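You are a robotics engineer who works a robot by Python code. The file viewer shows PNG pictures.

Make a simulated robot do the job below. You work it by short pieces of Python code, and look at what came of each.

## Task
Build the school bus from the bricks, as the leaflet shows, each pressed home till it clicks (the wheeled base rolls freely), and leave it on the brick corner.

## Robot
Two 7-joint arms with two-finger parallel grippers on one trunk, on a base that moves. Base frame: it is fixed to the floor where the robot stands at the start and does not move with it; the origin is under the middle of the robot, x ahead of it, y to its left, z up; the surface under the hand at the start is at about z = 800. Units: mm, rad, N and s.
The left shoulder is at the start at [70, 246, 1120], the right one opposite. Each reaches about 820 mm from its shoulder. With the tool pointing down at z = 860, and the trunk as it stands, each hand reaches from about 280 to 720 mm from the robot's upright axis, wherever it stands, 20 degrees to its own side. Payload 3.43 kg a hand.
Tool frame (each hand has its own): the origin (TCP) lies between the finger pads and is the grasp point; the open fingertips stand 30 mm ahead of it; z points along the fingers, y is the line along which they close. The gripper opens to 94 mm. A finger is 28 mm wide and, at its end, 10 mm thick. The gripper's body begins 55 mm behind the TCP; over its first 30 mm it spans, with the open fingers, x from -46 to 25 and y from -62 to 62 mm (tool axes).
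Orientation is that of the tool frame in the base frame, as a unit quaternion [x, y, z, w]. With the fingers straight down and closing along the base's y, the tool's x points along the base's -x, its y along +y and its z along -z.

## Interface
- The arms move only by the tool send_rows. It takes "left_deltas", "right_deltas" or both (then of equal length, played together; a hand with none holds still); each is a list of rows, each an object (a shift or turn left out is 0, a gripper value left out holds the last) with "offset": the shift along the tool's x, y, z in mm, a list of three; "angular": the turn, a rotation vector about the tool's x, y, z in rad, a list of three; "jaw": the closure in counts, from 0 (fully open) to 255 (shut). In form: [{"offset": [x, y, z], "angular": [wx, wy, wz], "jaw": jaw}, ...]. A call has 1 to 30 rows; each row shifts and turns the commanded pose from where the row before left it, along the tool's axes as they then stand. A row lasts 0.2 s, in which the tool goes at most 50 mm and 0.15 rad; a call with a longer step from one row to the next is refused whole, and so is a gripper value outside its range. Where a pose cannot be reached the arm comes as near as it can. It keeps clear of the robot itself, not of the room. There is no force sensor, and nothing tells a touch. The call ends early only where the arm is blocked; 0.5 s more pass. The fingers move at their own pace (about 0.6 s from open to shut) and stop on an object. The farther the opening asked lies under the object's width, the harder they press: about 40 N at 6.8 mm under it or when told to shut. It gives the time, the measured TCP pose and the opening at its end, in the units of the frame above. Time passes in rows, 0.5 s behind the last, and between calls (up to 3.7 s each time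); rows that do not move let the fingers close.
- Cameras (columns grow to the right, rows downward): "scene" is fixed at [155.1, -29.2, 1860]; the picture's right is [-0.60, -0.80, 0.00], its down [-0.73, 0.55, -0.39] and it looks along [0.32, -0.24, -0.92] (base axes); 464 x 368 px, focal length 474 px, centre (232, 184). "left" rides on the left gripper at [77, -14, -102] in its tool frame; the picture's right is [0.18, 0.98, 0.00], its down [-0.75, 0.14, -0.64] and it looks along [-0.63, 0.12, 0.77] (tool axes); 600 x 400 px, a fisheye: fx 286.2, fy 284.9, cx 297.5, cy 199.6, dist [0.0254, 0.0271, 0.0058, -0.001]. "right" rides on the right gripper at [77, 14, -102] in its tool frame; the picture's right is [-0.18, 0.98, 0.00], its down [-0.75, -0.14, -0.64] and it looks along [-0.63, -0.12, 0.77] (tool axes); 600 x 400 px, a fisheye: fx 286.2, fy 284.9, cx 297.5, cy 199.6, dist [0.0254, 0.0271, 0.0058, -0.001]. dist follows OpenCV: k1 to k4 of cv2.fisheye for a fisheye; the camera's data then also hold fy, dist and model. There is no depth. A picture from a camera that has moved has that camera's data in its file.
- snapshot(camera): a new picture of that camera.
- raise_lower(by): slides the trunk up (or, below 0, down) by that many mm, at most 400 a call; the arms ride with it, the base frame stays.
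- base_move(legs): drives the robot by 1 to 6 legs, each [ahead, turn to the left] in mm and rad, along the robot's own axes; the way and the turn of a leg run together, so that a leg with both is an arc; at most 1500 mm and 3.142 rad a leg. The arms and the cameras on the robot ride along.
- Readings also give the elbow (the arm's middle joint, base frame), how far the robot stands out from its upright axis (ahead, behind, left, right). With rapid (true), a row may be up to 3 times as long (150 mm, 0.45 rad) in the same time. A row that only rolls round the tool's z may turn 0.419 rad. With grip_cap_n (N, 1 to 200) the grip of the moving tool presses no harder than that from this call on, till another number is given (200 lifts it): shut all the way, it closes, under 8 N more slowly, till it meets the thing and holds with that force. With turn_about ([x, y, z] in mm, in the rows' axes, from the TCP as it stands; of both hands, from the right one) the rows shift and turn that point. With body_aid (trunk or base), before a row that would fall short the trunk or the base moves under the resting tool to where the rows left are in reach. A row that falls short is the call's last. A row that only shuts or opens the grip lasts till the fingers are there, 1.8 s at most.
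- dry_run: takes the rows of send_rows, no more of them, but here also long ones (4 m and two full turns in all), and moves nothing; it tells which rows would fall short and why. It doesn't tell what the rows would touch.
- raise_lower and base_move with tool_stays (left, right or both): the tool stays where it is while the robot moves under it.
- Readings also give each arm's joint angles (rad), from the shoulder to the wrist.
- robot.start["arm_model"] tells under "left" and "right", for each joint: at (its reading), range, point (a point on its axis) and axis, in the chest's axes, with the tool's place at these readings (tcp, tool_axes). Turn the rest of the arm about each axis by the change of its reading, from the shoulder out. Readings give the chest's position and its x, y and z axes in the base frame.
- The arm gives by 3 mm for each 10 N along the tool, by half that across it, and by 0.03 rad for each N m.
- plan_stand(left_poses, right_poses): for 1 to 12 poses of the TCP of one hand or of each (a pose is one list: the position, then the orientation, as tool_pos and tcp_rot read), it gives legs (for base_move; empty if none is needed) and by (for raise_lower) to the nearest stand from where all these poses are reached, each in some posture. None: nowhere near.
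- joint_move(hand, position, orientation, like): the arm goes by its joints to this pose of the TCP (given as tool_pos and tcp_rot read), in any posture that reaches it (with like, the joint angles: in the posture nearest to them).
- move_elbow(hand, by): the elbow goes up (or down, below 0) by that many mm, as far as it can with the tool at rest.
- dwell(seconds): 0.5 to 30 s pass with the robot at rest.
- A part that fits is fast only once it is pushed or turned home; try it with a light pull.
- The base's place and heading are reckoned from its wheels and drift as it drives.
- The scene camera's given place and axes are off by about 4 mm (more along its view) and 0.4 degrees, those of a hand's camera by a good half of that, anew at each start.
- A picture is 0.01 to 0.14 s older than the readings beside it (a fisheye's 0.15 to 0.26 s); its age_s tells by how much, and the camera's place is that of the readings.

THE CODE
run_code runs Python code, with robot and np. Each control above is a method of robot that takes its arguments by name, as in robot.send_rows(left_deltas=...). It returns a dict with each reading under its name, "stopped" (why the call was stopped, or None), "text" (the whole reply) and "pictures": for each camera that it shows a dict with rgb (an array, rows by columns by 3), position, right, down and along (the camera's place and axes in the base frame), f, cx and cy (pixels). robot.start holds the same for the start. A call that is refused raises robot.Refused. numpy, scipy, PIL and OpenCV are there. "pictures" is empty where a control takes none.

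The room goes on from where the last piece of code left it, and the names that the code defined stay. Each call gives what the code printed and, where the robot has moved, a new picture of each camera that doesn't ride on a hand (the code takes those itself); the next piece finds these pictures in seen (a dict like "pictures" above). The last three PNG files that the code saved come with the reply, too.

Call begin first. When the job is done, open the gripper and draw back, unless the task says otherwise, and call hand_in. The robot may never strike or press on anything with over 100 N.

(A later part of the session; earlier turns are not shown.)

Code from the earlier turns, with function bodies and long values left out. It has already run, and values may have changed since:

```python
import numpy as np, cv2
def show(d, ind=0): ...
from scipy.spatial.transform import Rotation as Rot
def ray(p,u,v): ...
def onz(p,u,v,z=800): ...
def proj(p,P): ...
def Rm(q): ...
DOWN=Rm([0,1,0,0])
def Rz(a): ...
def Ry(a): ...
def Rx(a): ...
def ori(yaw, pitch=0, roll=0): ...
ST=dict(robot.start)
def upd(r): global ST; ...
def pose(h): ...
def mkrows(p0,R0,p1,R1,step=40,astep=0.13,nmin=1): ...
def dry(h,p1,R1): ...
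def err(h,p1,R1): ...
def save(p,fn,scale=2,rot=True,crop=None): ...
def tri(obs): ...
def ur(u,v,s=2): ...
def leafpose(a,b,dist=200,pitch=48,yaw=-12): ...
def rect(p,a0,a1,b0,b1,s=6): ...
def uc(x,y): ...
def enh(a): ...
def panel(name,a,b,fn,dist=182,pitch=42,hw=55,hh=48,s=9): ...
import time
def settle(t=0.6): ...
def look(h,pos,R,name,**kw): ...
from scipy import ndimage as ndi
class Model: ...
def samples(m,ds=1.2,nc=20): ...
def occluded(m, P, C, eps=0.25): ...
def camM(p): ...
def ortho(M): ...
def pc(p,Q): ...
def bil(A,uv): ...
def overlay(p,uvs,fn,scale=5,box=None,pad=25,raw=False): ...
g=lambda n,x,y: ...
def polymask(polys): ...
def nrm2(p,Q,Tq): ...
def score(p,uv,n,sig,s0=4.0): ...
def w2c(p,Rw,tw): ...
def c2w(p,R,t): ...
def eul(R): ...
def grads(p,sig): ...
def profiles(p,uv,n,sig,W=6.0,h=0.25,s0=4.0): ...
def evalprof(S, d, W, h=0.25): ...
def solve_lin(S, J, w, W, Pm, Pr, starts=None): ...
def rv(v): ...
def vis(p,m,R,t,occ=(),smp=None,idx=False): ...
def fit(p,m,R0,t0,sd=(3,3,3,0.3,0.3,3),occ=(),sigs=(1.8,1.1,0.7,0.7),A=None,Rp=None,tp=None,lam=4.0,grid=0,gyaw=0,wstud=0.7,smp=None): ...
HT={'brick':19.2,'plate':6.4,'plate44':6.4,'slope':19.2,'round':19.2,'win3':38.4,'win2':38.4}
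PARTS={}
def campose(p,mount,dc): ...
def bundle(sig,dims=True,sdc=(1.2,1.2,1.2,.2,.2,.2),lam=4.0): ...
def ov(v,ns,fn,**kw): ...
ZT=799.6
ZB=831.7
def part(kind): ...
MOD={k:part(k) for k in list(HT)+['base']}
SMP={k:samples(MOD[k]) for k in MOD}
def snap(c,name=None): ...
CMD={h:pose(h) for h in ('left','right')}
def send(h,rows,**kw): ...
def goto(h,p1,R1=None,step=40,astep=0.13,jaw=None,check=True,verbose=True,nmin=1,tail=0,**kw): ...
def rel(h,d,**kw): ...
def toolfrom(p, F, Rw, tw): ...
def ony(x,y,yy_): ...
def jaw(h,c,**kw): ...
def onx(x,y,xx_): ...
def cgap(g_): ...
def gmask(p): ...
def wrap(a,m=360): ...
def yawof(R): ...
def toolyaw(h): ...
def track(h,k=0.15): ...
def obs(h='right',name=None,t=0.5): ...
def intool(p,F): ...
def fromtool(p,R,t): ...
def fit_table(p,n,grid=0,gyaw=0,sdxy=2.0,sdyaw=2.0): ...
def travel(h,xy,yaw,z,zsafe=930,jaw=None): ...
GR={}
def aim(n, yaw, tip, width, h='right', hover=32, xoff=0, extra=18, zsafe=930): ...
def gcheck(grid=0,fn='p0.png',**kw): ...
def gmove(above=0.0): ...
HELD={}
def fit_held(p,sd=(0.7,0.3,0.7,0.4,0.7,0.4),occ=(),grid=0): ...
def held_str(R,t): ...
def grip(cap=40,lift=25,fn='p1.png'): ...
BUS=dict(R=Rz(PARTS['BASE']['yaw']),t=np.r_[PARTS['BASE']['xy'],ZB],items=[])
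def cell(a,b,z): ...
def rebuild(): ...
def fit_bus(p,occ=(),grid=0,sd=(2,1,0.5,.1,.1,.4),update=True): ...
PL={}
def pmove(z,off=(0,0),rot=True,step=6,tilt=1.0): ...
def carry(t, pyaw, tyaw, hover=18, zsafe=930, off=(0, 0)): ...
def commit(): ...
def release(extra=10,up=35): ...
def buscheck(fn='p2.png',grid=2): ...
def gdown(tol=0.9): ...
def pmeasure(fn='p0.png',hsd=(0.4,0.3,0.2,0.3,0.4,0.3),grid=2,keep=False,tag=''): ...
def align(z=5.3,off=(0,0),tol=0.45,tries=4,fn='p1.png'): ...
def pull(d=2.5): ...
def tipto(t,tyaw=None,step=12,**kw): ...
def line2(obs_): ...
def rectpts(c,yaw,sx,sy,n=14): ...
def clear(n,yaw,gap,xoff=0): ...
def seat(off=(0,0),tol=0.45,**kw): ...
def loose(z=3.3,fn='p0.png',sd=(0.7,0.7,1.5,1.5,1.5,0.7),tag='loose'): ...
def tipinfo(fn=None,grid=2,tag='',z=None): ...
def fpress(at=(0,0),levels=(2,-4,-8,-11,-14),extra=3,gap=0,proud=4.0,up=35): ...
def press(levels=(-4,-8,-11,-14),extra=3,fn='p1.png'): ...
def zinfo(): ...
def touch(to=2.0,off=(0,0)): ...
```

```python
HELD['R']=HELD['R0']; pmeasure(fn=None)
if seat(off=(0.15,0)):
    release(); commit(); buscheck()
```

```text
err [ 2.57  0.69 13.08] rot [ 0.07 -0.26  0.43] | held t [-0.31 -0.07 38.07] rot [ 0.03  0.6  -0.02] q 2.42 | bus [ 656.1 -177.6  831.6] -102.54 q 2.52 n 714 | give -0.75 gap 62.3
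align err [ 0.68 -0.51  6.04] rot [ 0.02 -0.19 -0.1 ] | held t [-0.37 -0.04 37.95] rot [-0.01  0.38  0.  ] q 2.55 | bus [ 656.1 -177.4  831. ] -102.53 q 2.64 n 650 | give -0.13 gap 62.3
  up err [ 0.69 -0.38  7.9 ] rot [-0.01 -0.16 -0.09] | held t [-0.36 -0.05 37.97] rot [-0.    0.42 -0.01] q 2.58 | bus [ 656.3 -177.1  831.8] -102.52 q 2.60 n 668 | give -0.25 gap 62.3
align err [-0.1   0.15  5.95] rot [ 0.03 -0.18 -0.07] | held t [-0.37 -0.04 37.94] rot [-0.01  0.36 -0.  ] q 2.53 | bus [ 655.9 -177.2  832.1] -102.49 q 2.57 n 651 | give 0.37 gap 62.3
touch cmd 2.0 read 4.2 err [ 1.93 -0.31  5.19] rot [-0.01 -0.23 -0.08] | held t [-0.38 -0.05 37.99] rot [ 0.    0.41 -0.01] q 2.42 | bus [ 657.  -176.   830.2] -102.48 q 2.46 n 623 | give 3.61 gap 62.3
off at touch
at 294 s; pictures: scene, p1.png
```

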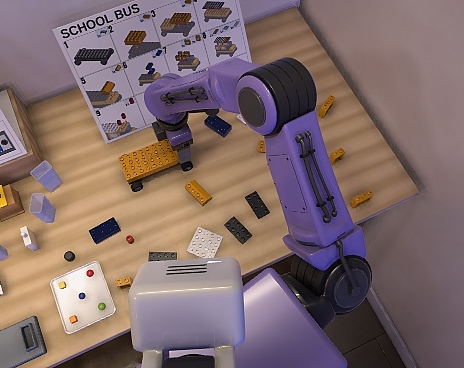

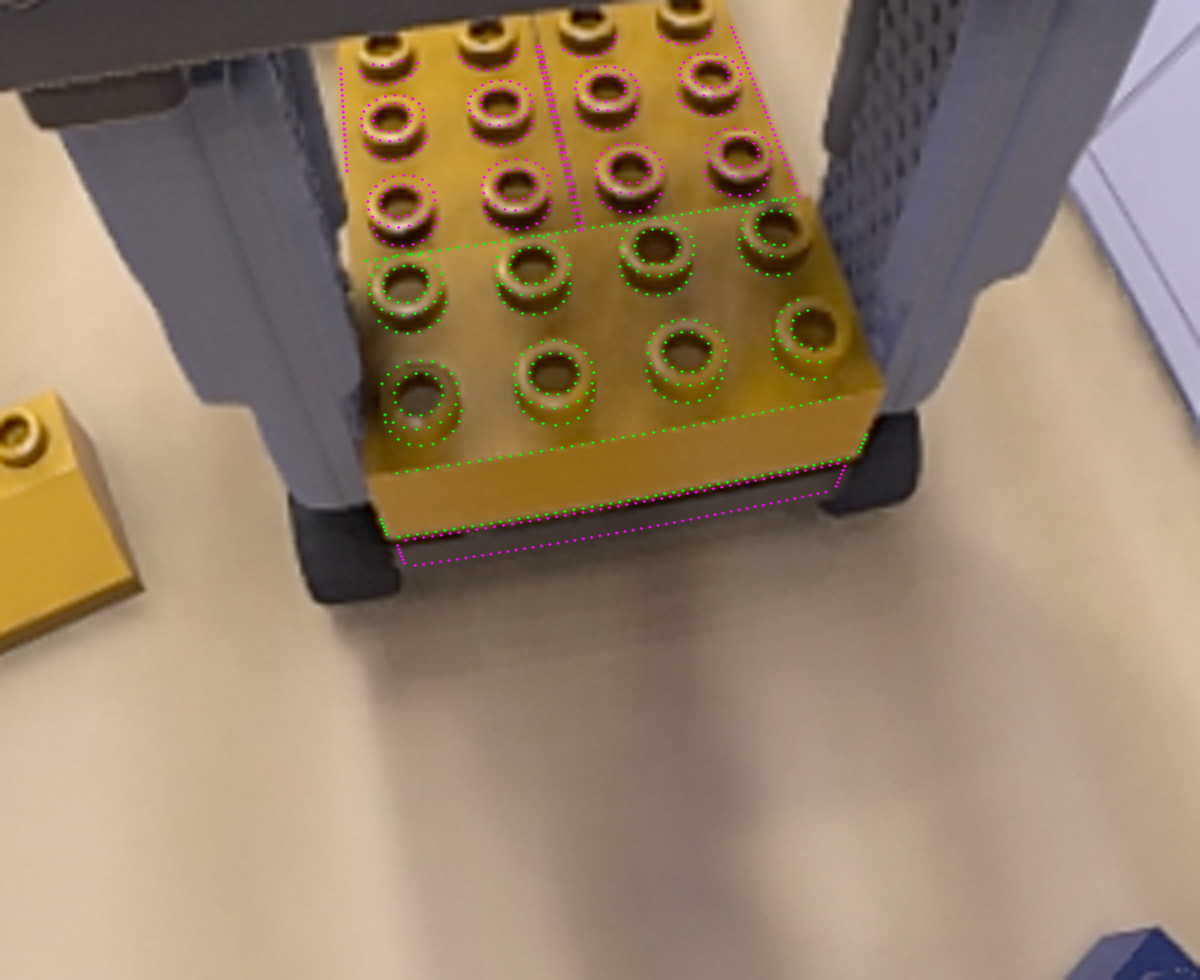

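```python
def seat(off=(0,0),tol=0.45,tries=3,dopull=True,**kw):
    for i in range(tries):
        if not align(off=off,tol=tol): print('not aligned'); return False
        touch(off=off)
        if np.abs(PL['e'][:2]).max()<0.7 and PL['e'][2]<4.3: return press(**kw) and (not dopull or pull())
        print('off at touch'); rel('right',[0,0,6],verbose=False); pmeasure(fn=None,tag='lifted')
    return False
rel('right',[0,0,6],verbose=False); pmeasure(fn=None,tag='lifted')
if seat(off=(0.1,0)):
    release(); commit(); buscheck()
```

```text
lifted err [ 3.07 -0.42  7.45] rot [ 0.01 -0.1  -0.16] | held t [-0.37 -0.05 37.97] rot [-0.01  0.39  0.  ] q 2.46 | bus [ 657.4 -174.2  832.9] -102.47 q 2.60 n 645 | give -0.16 gap 62.3
align err [ 2.43 -0.36  6.32] rot [-0.02 -0.18 -0.13] | held t [-0.38 -0.05 37.97] rot [ 0.    0.39 -0.01] q 2.37 | bus [ 658.  -173.3  830.9] -102.39 q 2.46 n 636 | give 0.87 gap 62.3
align err [ 0.35 -0.01  4.14] rot [ 0.03 -0.22 -0.11] | held t [-0.36 -0.04 37.96] rot [-0.    0.41  0.  ] q 2.51 | bus [ 659.2 -172.9  832.2] -102.37 q 2.58 n 625 | give -0.30 gap 62.3
touch cmd 2.0 read 1.1 err [0.07 0.03 3.52] rot [ 0.03 -0.21 -0.03] | held t [-0.37 -0.05 37.98] rot [ 0.    0.41 -0.  ] q 2.38 | bus [ 657.9 -172.4  831.4] -102.42 q 2.46 n 619 | give 1.23 gap 62.3
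press cmd -4.0 read 2.1 err [ 1.94 -0.32  4.96] rot [ 0.47 -0.26 -0.1 ] | held t [-0.26 -0.04 37.81] rot [ 0.01  0.48 -0.02] q 2.39 | bus [ 658.6 -170.5  830.7] -102.32 q 2.43 n 619 | give 8.51 gap 62.3
press cmd -8.0 read 1.4 err [ 1.7  -0.29  4.44] rot [ 0.55 -0.24 -0.11] | held t [-0.27 -0.04 37.83] rot [ 0.01  0.47 -0.02] q 2.43 | bus [ 659.5 -168.7  830. ] -102.32 q 2.50 n 615 | give 12.01 gap 62.3
press cmd -11.0 read -1.4 err [ 4.47 -0.19  0.39] rot [ 0.7  -0.43 -0.29] | held t [-0.37 -0.1  38.19] rot [ 0.04  0.7  -0.05] q 2.30 | bus [ 659.4 -166.1  831.2] -102.11 q 1.76 n 547 | give 11.31 gap 62.3
extra cmd -14.0 read -1.4 err [ 4.48 -0.27  0.41] rot [ 0.67 -0.5  -0.38] | held t [-0.37 -0.1  38.2 ] rot [ 0.03  0.71 -0.05] q 2.28 | bus [ 659.3 -166.3  831.2] -102.03 q 1.75 n 547 | give 14.34 gap 62.3
eased cmd 0.2 read -1.2 err [ 7.46 -0.8   1.06] rot [ 0.28 -0.59 -0.16] | held t [-0.37 -0.09 38.2 ] rot [ 0.04  0.72 -0.03] q 2.34 | bus [ 660.  -165.8  831.7] -102.20 q 1.59 n 467 | give 0.79 gap 62.3
at 306 s; pictures: scene, p1.png
```

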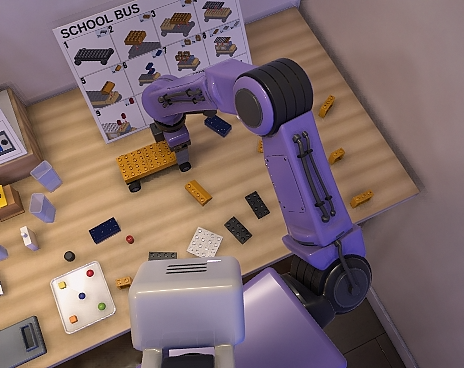

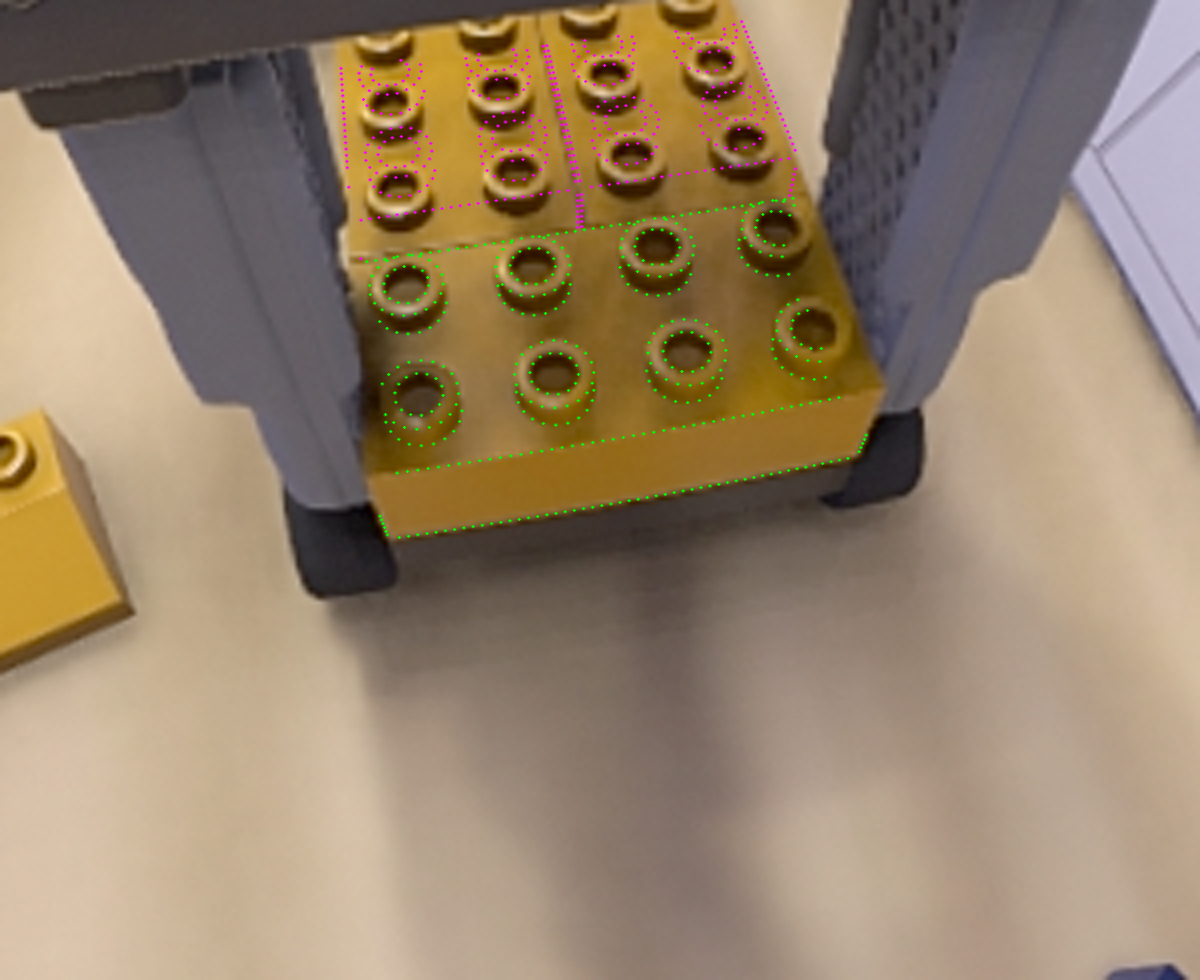

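```python
def fit_bus(p,occ=(),grid=0,sd=(3,1,0.8,.12,.12,.4),update=True,hyp=(),verbose=False):
    R,t=w2c(p,BUS['R'],BUS['t']); P=vis(p,BUS['m'],R,t,occ,BUS['smp'])[0]
    u=(P@R.T+t).mean(0); u/=np.linalg.norm(u); res=[]
    def run(R0,t0,sigs,g_=0):
        F=fit(p,BUS['m'],R0,t0,sd=sd,A=R,occ=occ,smp=BUS['smp'],grid=g_,Rp=R,tp=t,sigs=sigs)
        if F: F['obj']=F['q']-2.0*((F['x']/np.array(sd))**2).sum()/(0.75*F['n']); res.append(F)
    run(R,t,(1.8,1.1,0.7,0.7),max(grid,3))
    for Rh,th in hyp: run(Rh,th,(1.0,0.7,0.7))
    b=max(res,key=lambda F:F['obj'])
    for s in (-2.2,-1.1,1.1,2.2): run(b['R'],b['t']+s*u,(0.9,0.7,0.7))
    F=max(res,key=lambda F:F['obj']); F['Rw'],F['tw']=c2w(p,F['R'],F['t'])
    if verbose: [print('   ',f['x'].round(2),round(f['q'],3),round(f['obj'],3),f['n']) for f in res]
    if F['q']<1.9: print('!! poor bus fit')
    elif update:
        d=F['tw']-BUS['t']; k=0.4 if np.linalg.norm(d[:2])<2 else 0.8
        BUS['t']=BUS['t']+k*np.r_[d[:2],0]; BUS['R']=Rz(yawof(BUS['R'])+0.5*wrap(yawof(F['Rw'])-yawof(BUS['R'])))
    return F
def pmeasure(fn='p0.png',hsd=(0.4,0.3,0.2,0.2,0.2,0.3),grid=3,tag='',verbose=False):
    h='right'; p=obs(h); Rb,tb=w2c(p,BUS['R'],BUS['t'])
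    Fh=fit_held(p,hsd,occ=[(BUS['m'],Rb,tb)] if PL.get('occ') else ())
    zrel=(Rb.T@(Fh['t']-tb)-PL['t'])[2]
    hyp=[(Rb,Fh['t']-Rb@(PL['t']+[0,0,z_])) for z_ in (0,3.4) if abs(zrel-z_)<3.5]
    Fb=fit_bus(p,occ=[(MOD[HELD['kind']],Fh['R'],Fh['t'])],grid=grid,hyp=hyp,verbose=verbose)
    R,t=intool(p,Fh); Rr=Fb['R'].T@Fh['R']; tr=Fb['R'].T@(Fh['t']-Fb['t']); e_=tr-PL['t']
    er=np.degrees(Rot.from_matrix(Rr@Rz(PL['yaw']).T).as_rotvec())
    if HELD['kind']=='round': er[2]=0
    PL.update(e=e_,er=er,p=p,Fb=Fb,Fh=Fh)
    tv=toolfrom(p,Fb,BUS['R'],BUS['t'])[0]; PL['give']=tv[2]-CMD[h][0][2]
    print(f"{tag} err {e_.round(2)} rot {er.round(2)} | held {held_str(R,t)} q {Fh['q']:.2f} | bus {Fb['tw'].round(1)} {yawof(Fb['Rw']):.2f} q {Fb['q']:.2f} n {Fb['n']} | give {PL['give']:.2f} gap {ST[h+'_finger_gap']}")
    if fn:
        c=Fh['uv'].mean(0); overlay(p,[Fh['uv'],Fb['uv']],fn,scale=4,box=[int(c[0]-130),0,int(c[0]+130),245])
    if Fb['q']<1.8: raise RuntimeError('poor bus fit')
BUS['t']=np.array([658.3,-172.4,ZB]); BUS['R']=Rz(-102.35)
t_=time.time(); pmeasure(verbose=True); print(time.time()-t_)
```

```text
[ 0.06 -0.04  0.49 -0.03  0.01 -0.17] 2.447 2.445 631
    [ 0.06 -0.04  0.49 -0.03  0.01 -0.17] 2.447 2.444 631
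    [ 3.06 -0.16  0.66  0.01 -0.03 -0.08] 1.618 1.61 614
    [ 0.06 -0.04  0.49 -0.03  0.01 -0.17] 2.447 2.445 631
    [ 0.06 -0.04  0.49 -0.03  0.01 -0.17] 2.447 2.445 631
    [ 0.06 -0.04  0.49 -0.03  0.01 -0.17] 2.447 2.445 631
    [ 0.06 -0.04  0.49 -0.03  0.01 -0.17] 2.447 2.444 631
 err [ 0.39 -0.02  0.64] rot [ 0.28 -0.16  0.18] | held t [-0.48 -0.08 38.15] rot [ 0.02  0.27 -0.04] q 2.35 | bus [ 658.3 -172.4  832.2] -102.52 q 2.45 n 631 | give 0.32 gap 62.3
5.3362650871276855
at 306 s; pictures: scene, p0.png
```

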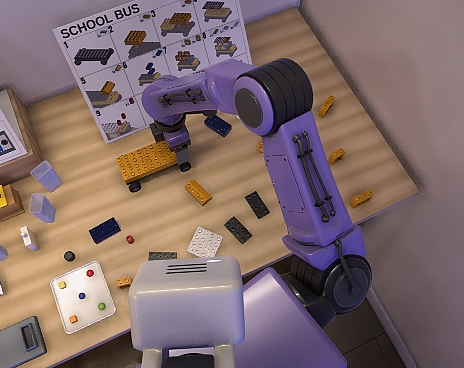

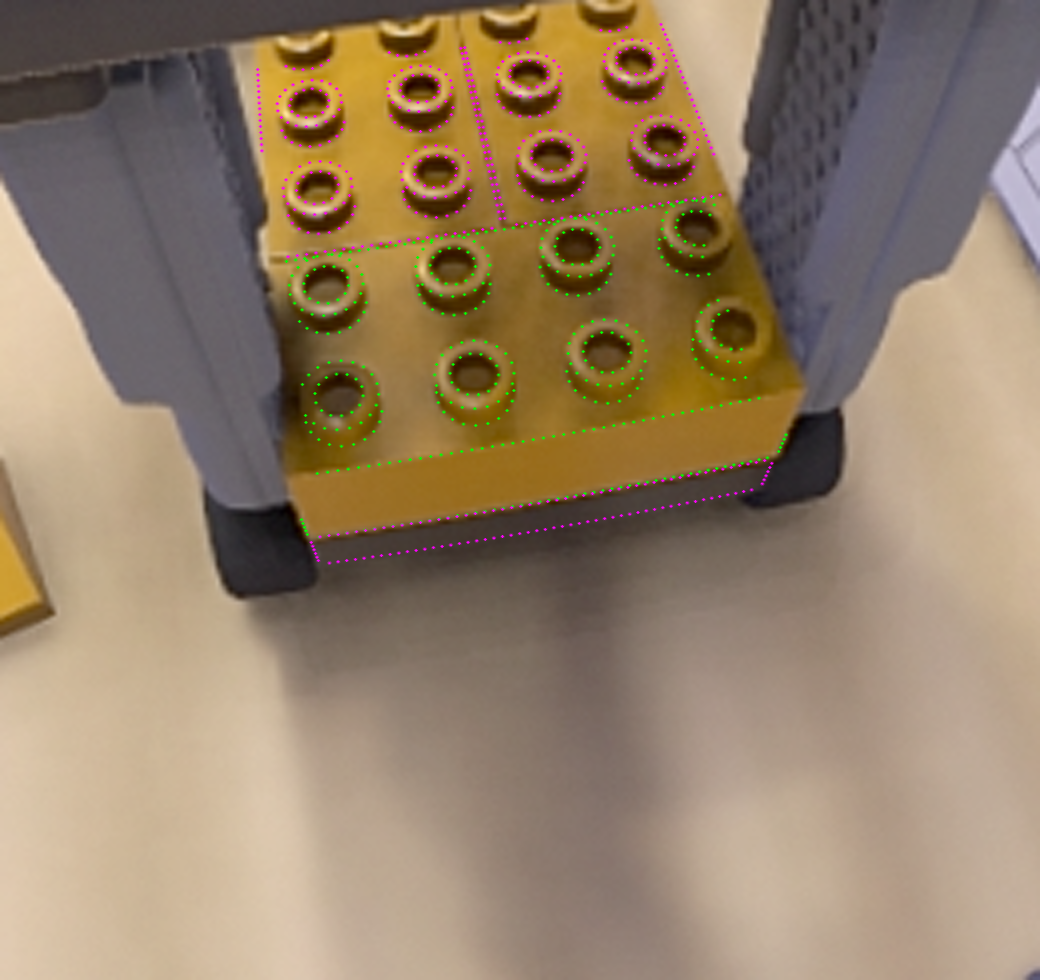

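```python
def pull(d=3.0):
    p0,F0=PL['p'],PL['Fb']; z0_=ST['right_tool_pos'][2]
    rel('right',[0,0,d],verbose=False); p=obs(); dz=ST['right_tool_pos'][2]-z0_
    Rb=F0['R']; F=fit(p,BUS['m'],Rb,F0['t'],sd=(1,1,2,.5,.5,.5),A=Rb,occ=[(MOD[HELD['kind']],PL['Fh']['R'],PL['Fh']['t'])],smp=BUS['smp'],sigs=(1.5,1.0,0.7))
    Fh=fit_held(p,(0.4,0.3,0.4,0.2,0.3,0.3)); e_=F['R'].T@(Fh['t']-F['t'])-PL['t']
    print('pull: hand rose',round(dz,1),'part against bus',e_.round(2),'before',PL['e'].round(2),'q',round(F['q'],2),round(F0['q'],2))
    ok=e_[2]-PL['e'][2]<0.8 and F['q']>F0['q']-0.3
    rel('right',[0,0,-d],verbose=False); return ok
if pull():
    release(); rel('right',BUS['R']@[-45,0,0],verbose=False); loose(z=0,fn='p1.png'); commit(); buscheck()
```

```text
pull: hand rose 3.1 part against bus [0.42 0.   0.6 ] before [ 0.39 -0.02  0.64] q 2.41 2.45
loose err [0.43 0.07 0.5 ] rot [ 0.84 -0.38 -0.14] q [2.32, 2.32] 580 | bus [ 658.5 -172.7  830.8] -102.41 2.44
placed ['Y2', 'Y1', 'Y5', 'Y4', 'Y3']
bus [ 658.5 -172.7  831.2] -102.49 q 2.28 2504
at 312 s; pictures: scene, p1.png, p2.png
```

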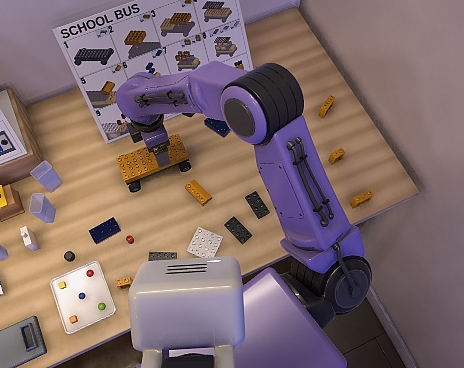

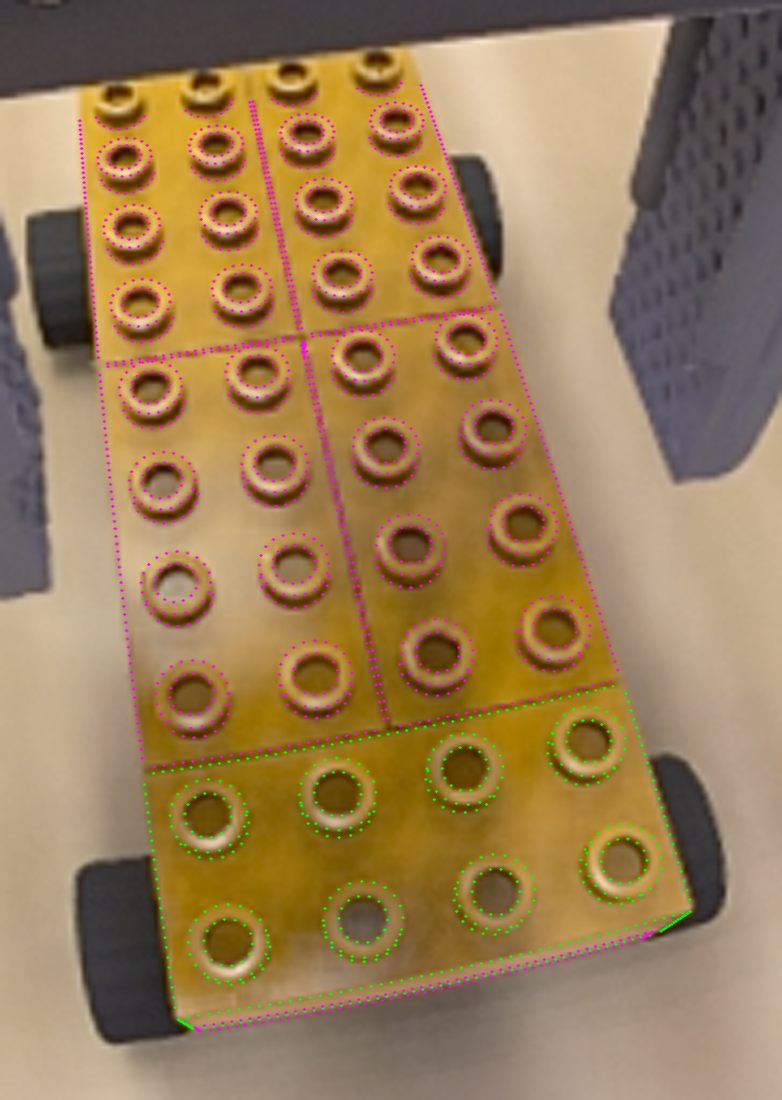

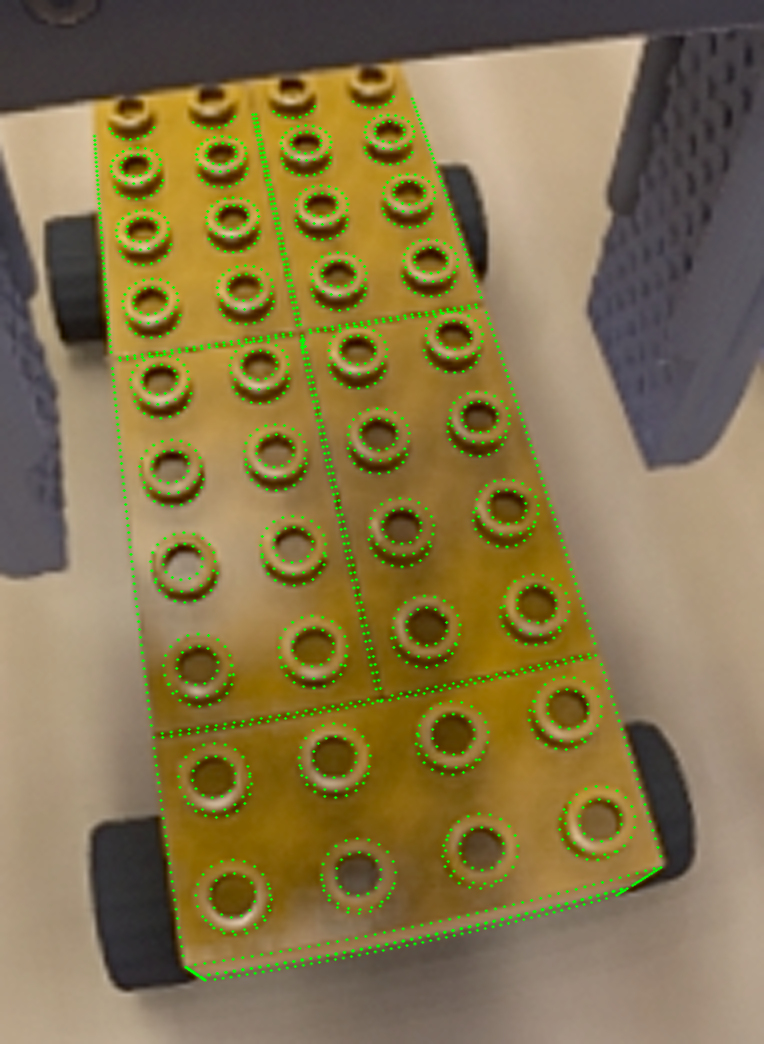

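```python
for n,y in [('K1',-37.9),('K2',-84.4),('K3',83.7),('K4',60),('SL',97),('B1',-5.4),('B2',-74.2),('B2',105.8)]: print(n,clear(n,y,80))
def grip(cap=40,lift=25,fn='p1.png'):
    n,h=GR['n'],GR['h']; R,t=GR['pre']
    gap=jaw(h,255,grip_cap_n=cap); settle(); print('gap',gap,ST[h+'_finger_gap'])
    R0=DOWN.T@Rz(GR['rel']); HELD.clear(); HELD.update(n=n,kind=PARTS[n]['kind'],R0=R0,R=R0,t=np.array([t[0],0,t[2]]),rel=GR['rel'])
    rel(h,[0,0,lift],step=10,verbose=False); p=obs(h); F=fit_held(p,sd=(1,1,1,1,1.5,1)); print('held free',held_str(*intool(p,F)),'q',round(F['q'],2))
    F=fit_held(p,sd=(0.6,0.3,0.3,.2,.2,.3)); R,t=intool(p,F); HELD.update(R=R,t=t)
    print('held',held_str(R,t),'q',round(F['q'],2),'n',F['n'],'gap',ST[h+'_finger_gap']); overlay(p,[F['uv']],fn,scale=6,pad=30); return F
F=aim('K3',83.7,2.0,64,extra=16)
gmove(above=4); gcheck()
```

```text
K1 [(3.0, 'W44'), (26.9, 'R1'), (32.5, 'U1')]
K2 [(30.9, 'W44'), (45.8, 'SL'), (46.6, 'K3')]
K3 [(33.4, 'K2'), (68.1, 'SL'), (88.0, 'YP')]
K4 [(36.6, 'U2'), (40.4, 'YP'), (70.1, 'T2')]
SL [(8.2, 'bus'), (41.4, 'W44'), (45.8, 'K2')]
B1 [(16.9, 'knob'), (22.0, 'tray'), (25.5, 'R1')]
B2 [(29.9, 'W24'), (55.3, 'YP'), (71.8, 'bus')]
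B2 [(29.9, 'W24'), (55.3, 'YP'), (71.8, 'bus')]
travel: at [425.9, -311.4, 863.4] yaw 83.7 elbow [328.2, -259.5, 1371.1] q [2.709, 0.024, -0.25, 2.48, 0.4, -0.29, -1.937]
K3 world [ 425.1 -310.   800.3] 173.7 q 2.48 n 562 | in tool [-1.63  0.44 64.03] to go [ -0.27   1.6  -32.03] dyaw 0.05
K3 world [ 424.  -310.   799.6] 173.7 q 2.3 n 563 | in tool [ 0.52  0.15 36.27] to go [-0.22 -0.51 -4.27] dyaw 0.02
at 318 s; pictures: scene, p0.png
```

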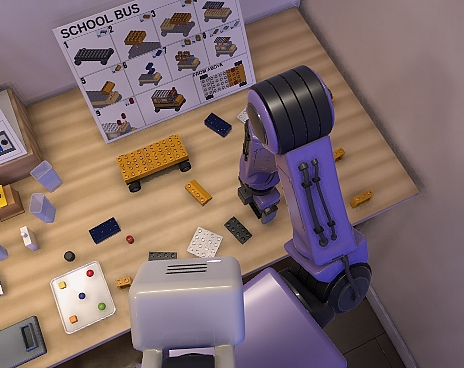

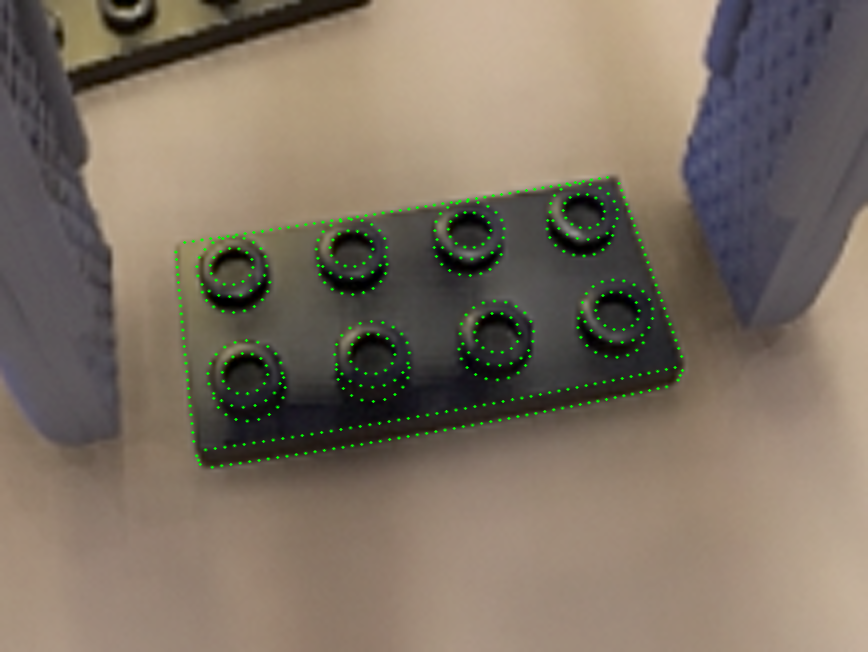

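```python
gdown(tol=0.7); F=grip()
carry(cell(4,3,19.2),0,-12.5,hover=18); pmeasure(fn='p2.png')
```

```text
K3 world [ 425.1 -310.1  800. ] 173.7 q 2.29 n 563 | in tool [ 0.44  0.12 31.96] to go [-0.16 -0.43  0.04] dyaw -0.01
gap 62.9 62.9
held free t [ 0.47 -0.07 31.9 ] rot [-0.1  -0.14 -0.1 ] q 2.36
held t [ 0.48 -0.08 31.91] rot [-0.01 -0.02 -0.04] q 2.36 n 494 gap 62.9
travel: at [676.8, -159.9, 900.8] yaw -12.5 elbow [406.2, -188.3, 1292.8] q [2.32, -0.195, 0.044, 1.466, 0.394, -0.984, 0.565]
!! poor bus fit
 err [-0.47 -3.34 17.27] rot [ 0.03 -0.29  0.09] | held t [ 0.48 -0.03 31.92] rot [0.   0.02 0.01] q 1.92 | bus [ 661.  -173.9  832.3] -102.38 q 1.23 n 2250 | give -0.72 gap 62.9
Traceback (most recent call last):
  File "code52", line 3, in <module>
    carry(cell(4,3,19.2),0,-12.5,hover=18); pmeasure(fn='p2.png')
                                            ~~~~~~~~^^^^^^^^^^^^^
  File "code49", line 33, in pmeasure
    if Fb['q']<1.8: raise RuntimeError('poor bus fit')
                    ^^^^^^^^^^^^^^^^^^^^^^^^^^^^^^^^^^
RuntimeError: poor bus fit
at 329 s; pictures: scene, p0.png, p1.png, p2.png
```

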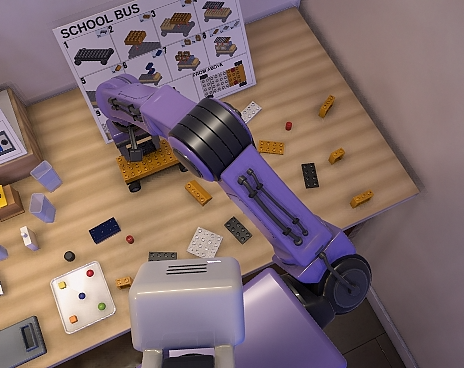

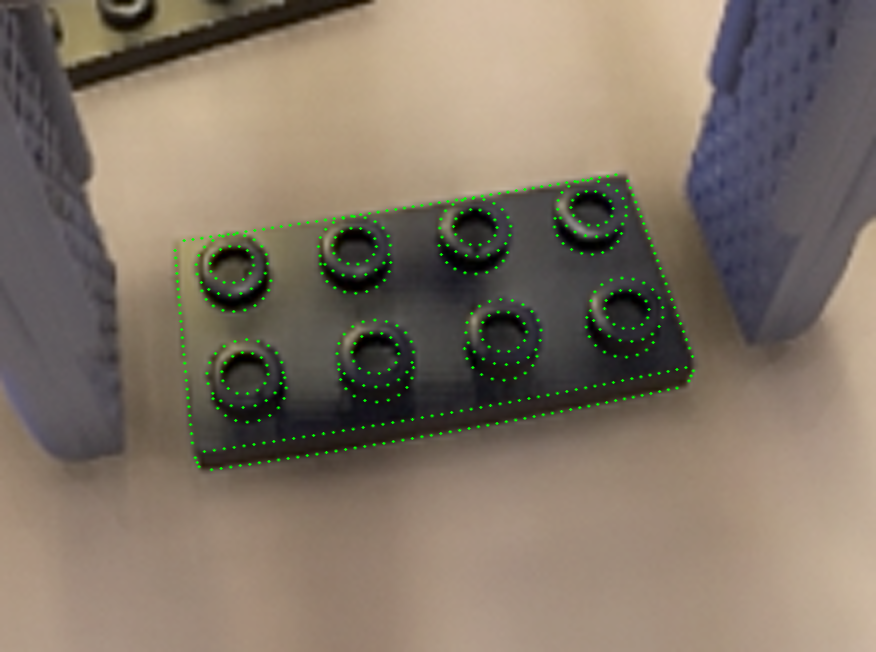

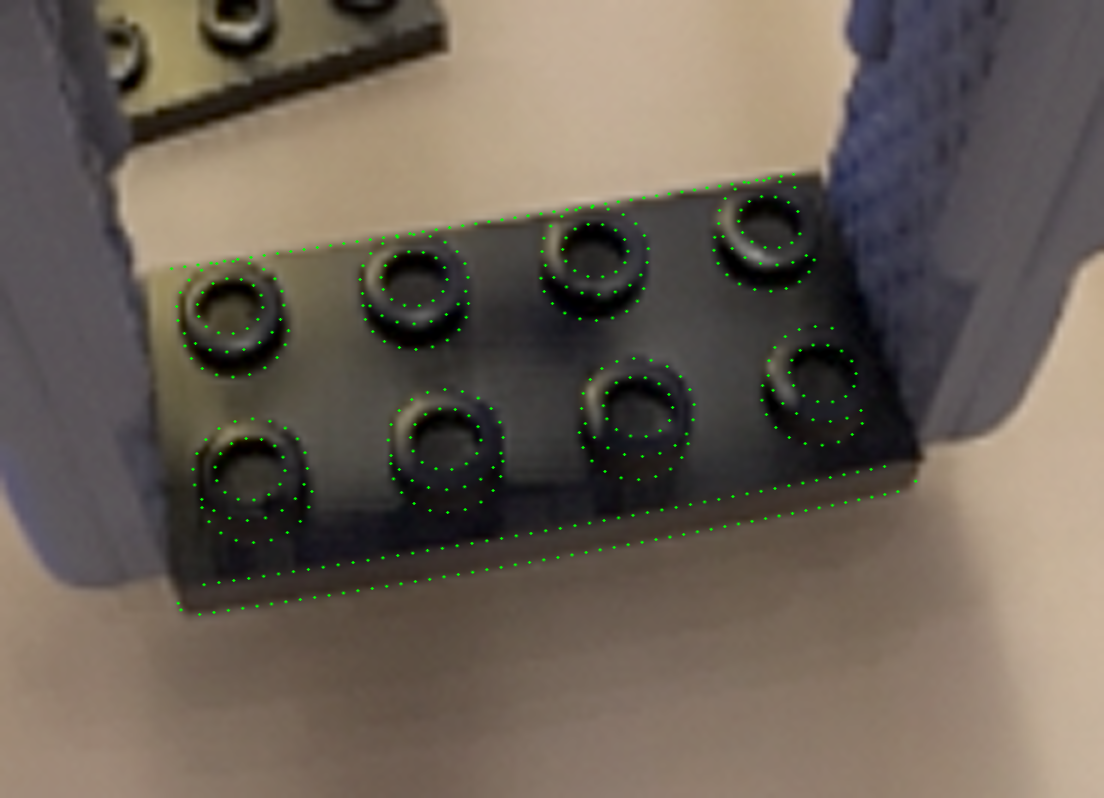

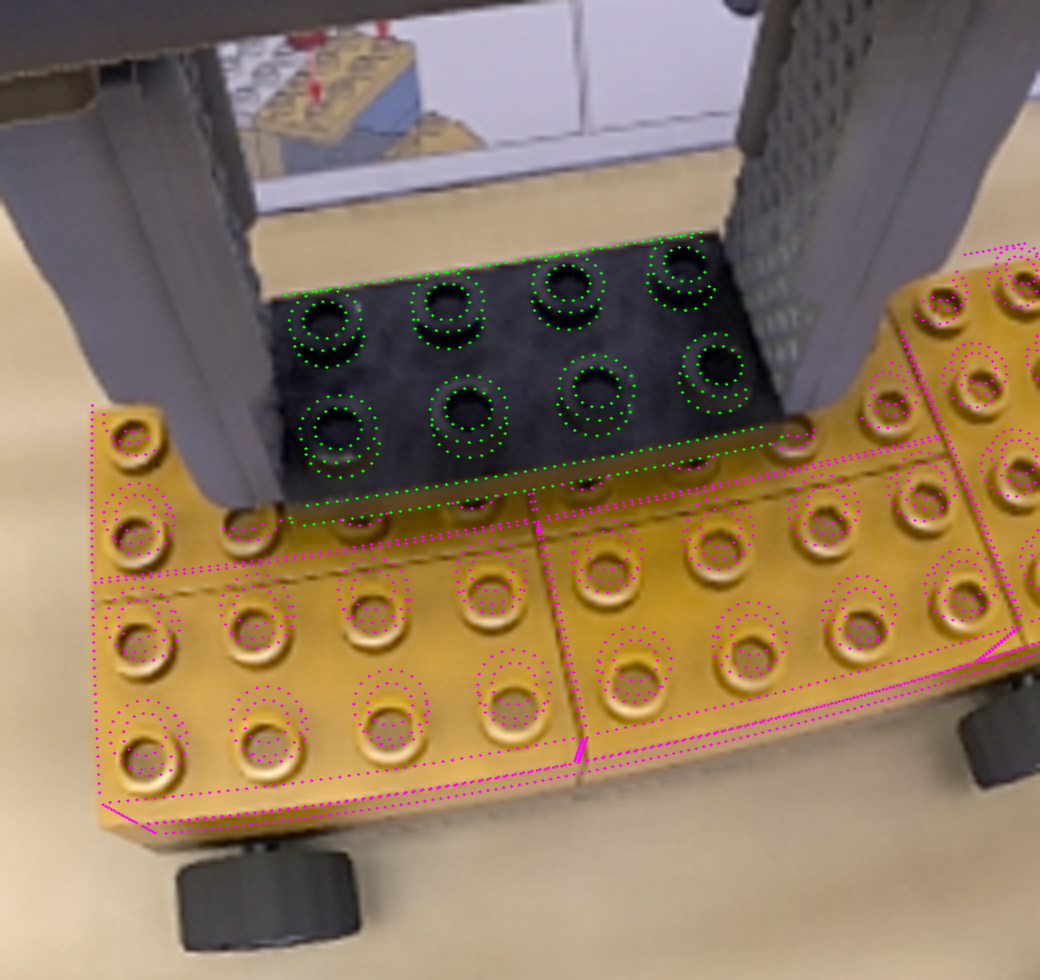

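```python
def peaks(p,m,smp,R,t,A,occ,rx=4.5,ry=4.5,st=0.6,k=3,sig=0.9):
    P,T,K=vis(p,m,R,t,occ,smp)
    if len(P)<15: return []
    if len(P)>900: I=np.random.RandomState(0).choice(len(P),900,replace=False); P,T,K=P[I],T[I],K[I]
    Q=P@R.T+t; uv,n,L=nrm2(p,Q,T@R.T); w=np.minimum(L/1.5,1); GX,GY=grads(p,sig)
    Jx=(pc(p,Q+A[:,0]*0.1)-uv)*10; Jy=(pc(p,Q+A[:,1]*0.1)-uv)*10
    a,b=np.meshgrid(np.arange(-rx,rx+.01,st),np.arange(-ry,ry+.01,st),indexing='ij'); sh=a.shape; a=a.ravel(); b=b.ravel()
    U=(uv[:,:1]+Jx[:,:1]*a+Jy[:,:1]*b).astype(np.float32); V=(uv[:,1:]+Jx[:,1:]*a+Jy[:,1:]*b).astype(np.float32)
    gn=cv2.remap(GX,U,V,cv2.INTER_LINEAR)*n[:,0,None,None]+cv2.remap(GY,U,V,cv2.INTER_LINEAR)*n[:,1,None,None]
    S=((w[:,None]*np.log1p((gn**2).mean(2)/16)).sum(0)/w.sum()).reshape(sh)
    I=np.nonzero((S==ndi.maximum_filter(S,3)).ravel())[0]; I=I[np.argsort(-S.ravel()[I])][:k]
    return [t+A[:,0]*a[i]+A[:,1]*b[i] for i in I]
def fit_bus(p,occ=(),grid=0,sd=(3,1,0.8,.12,.12,.4),update=True,hyp=(),verbose=False):
    R,t=w2c(p,BUS['R'],BUS['t']); P=vis(p,BUS['m'],R,t,occ,BUS['smp'])[0]
    u=(P@R.T+t).mean(0); u/=np.linalg.norm(u); res=[]
    def run(R0,t0,sigs):
        F=fit(p,BUS['m'],R0,t0,sd=sd,A=R,occ=occ,smp=BUS['smp'],Rp=R,tp=t,sigs=sigs)
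        if F: F['obj']=F['q']-2.0*((F['x']/np.array(sd))**2).sum()/(0.75*F['n']); res.append(F)
    for t0 in peaks(p,BUS['m'],BUS['smp'],R,t,R,occ,rx=max(6,grid),ry=max(3.6,grid),k=2): run(R,t0,(0.9,0.7))
    for Rh,th in hyp: run(Rh,th,(0.9,0.7))
    b=max(res,key=lambda F:F['obj'])
    for s in (-1.8,0,1.8): run(b['R'],b['t']+s*u,(0.8,0.7) if s else (0.7,))
    F=max(res,key=lambda F:F['obj']); F['Rw'],F['tw']=c2w(p,F['R'],F['t'])
    if verbose: [print('   ',f['x'].round(2),round(f['q'],3),round(f['obj'],3),f['n']) for f in res]
    if F['q']<1.75: print('!! poor bus fit')
    elif update:
        d=F['tw']-BUS['t']; k=0.4 if np.linalg.norm(d[:2])<2 else 0.8
        BUS['t']=BUS['t']+k*np.r_[d[:2],0]; BUS['R']=Rz(yawof(BUS['R'])+0.5*wrap(yawof(F['Rw'])-yawof(BUS['R'])))
    return F
def fit_table(p,n,grid=0,gyaw=0,sdxy=2.0,sdyaw=2.0):
    P_=PARTS[n]; k=P_['kind']; res=[]; A=ortho(camM(p)).T; sd=(sdxy,sdxy,0.5,.1,.1,.01 if k=='round' else sdyaw)
    Rp,tp=w2c(p,Rz(P_['yaw']),np.r_[P_['xy'],ZT])
    for dy in ([0] if not gyaw else np.arange(-gyaw,gyaw+.1,3)):
        R=A@Rz(P_['yaw']+dy)
        for t0 in peaks(p,MOD[k],SMP[k],R,tp,A,(),rx=max(grid,3),ry=max(grid,3),k=2):
            F=fit(p,MOD[k],R,t0,sd=sd,Rp=Rp,tp=tp,smp=SMP[k],sigs=(1.0,0.7,0.7))
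            if F: res.append(F)
    F=max(res,key=lambda F:F['q']); F['Rw'],F['tw']=c2w(p,F['R'],F['t']); return F
r=upd(robot.move_elbow(hand='right',by=-70)); print(ST['right_elbow'],ST['right_joint angles'],err('right',*CMD['right']))
t_=time.time(); pmeasure(verbose=True); print(time.time()-t_)
```

```text
[433.6, -349.6, 1225.3] [2.042, 0.435, 0.799, 1.464, -0.668, -1.314, 1.321] (array([0.2, 0.1, 0.1]), array([-0.03, -0.31,  0.05]))
    [ 0.11 -0.05 -0.22  0.1  -0.2   0.01] 2.109 2.105 2393
    [-6.65  0.51 -3.52  0.03  0.    0.09] 1.08 1.053 2409
    [ 0.11 -0.05 -0.22  0.1  -0.2   0.01] 2.108 2.105 2395
    [ 0.11 -0.05 -0.22  0.1  -0.2   0.01] 2.109 2.105 2395
    [ 0.11 -0.05 -0.22  0.1  -0.2   0.01] 2.108 2.104 2395
 err [ 0.55 -0.08 18.12] rot [0.02 0.07 0.14] | held t [ 0.66 -0.03 31.96] rot [0.01 0.02 0.01] q 1.92 | bus [ 658.3 -172.7  831.5] -102.44 q 2.11 n 2395 | give 0.17 gap 62.9
5.225930690765381
at 332 s; pictures: scene, p0.png
```

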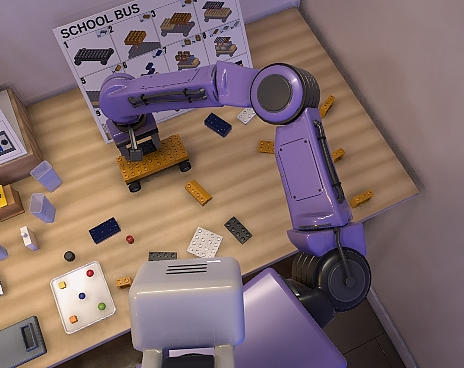

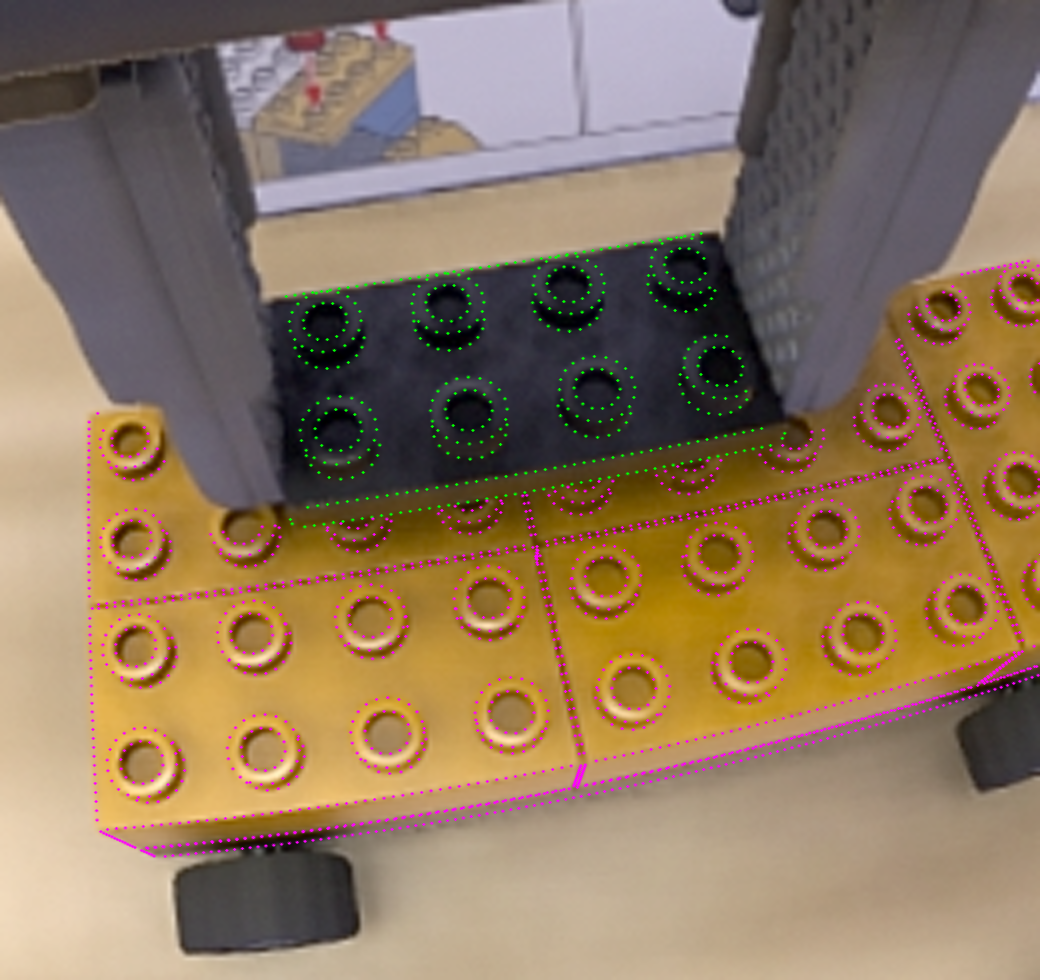

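```python
def setdown(off=(0,0),to=3.4,extra=5):
    for i in range(3):
        if not align(off=off,tol=0.4): print('not aligned'); return False
        touch(to=to,off=off)
        if np.abs(PL['e'][:2]).max()<0.6: break
        rel('right',[0,0,5],verbose=False); pmeasure(fn=None,tag='lifted')
    else: return False
    release(extra=extra,up=22); e_=loose()
    return np.abs(e_[:2]).max()<0.8 and abs(PL['er'][2])<1.0
if setdown() and fpress():
    jaw('right',cgap(80)); loose(z=0,fn='p2.png')
```

```text
align err [-0.03 -0.21  5.11] rot [0.13 0.12 0.24] | held t [ 0.7  -0.04 31.95] rot [ 0.01 -0.01 -0.04] q 1.99 | bus [ 658.2 -173.   831.3] -102.49 q 2.13 n 2216 | give -0.03 gap 62.9
touch cmd 3.4 read 4.7 err [-0.02 -0.11  3.73] rot [0.1  0.12 0.25] | held t [ 0.69 -0.04 31.95] rot [ 0.01 -0.02 -0.05] q 1.98 | bus [ 659.7 -171.2  831.7] -102.50 q 2.13 n 2216 | give 0.30 gap 62.9
loose err [-0.04 -0.16  3.84] rot [ 0.44 -0.26  0.13] q [2.11, 2.12] 563 | bus [ 658.  -172.4  831.9] -102.58 2.17
over tip in bus [-16.14  17.02  39.74] give 0.19 bus [ 659.5 -171.6  831.3] -102.52 q 2.17 2559 read z 39.4
cmd 2 tip in bus [-16.12  15.7   33.77] give 1.41 bus [ 658.  -171.7  831.2] -102.53 q 2.19 2557 read z 33.0
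     proud 3.22
cmd -4 tip in bus [-16.1   15.63  33.21] give 6.85 bus [ 658.9 -171.   832.2] -102.5 q 2.14 2554 read z 33.6
     proud 2.66
cmd -8 tip in bus [-16.11  15.57  32.85] give 10.48 bus [ 659.2 -169.9  832.4] -102.64 q 2.16 2544 read z 32.6
     proud 2.3
cmd -11 tip in bus [-16.16  15.58  30.14] give 10.78 bus [ 658.7 -170.5  831.5] -102.59 q 2.31 2554 read z 30.8
     proud -0.41
extra tip in bus [-16.15  15.57  30.1 ] give 13.74 bus [ 659.6 -170.   832.1] -102.38 q 2.27 2502 read z 30.2
     proud -0.45
loose err [-0.12 -0.79  1.28] rot [ 0.14 -0.04  0.02] q [2.24, 2.24] 562 | bus [ 658.4 -171.4  831.6] -102.55 2.27
at 350 s; pictures: scene, p0.png, p1.png, p2.png
```

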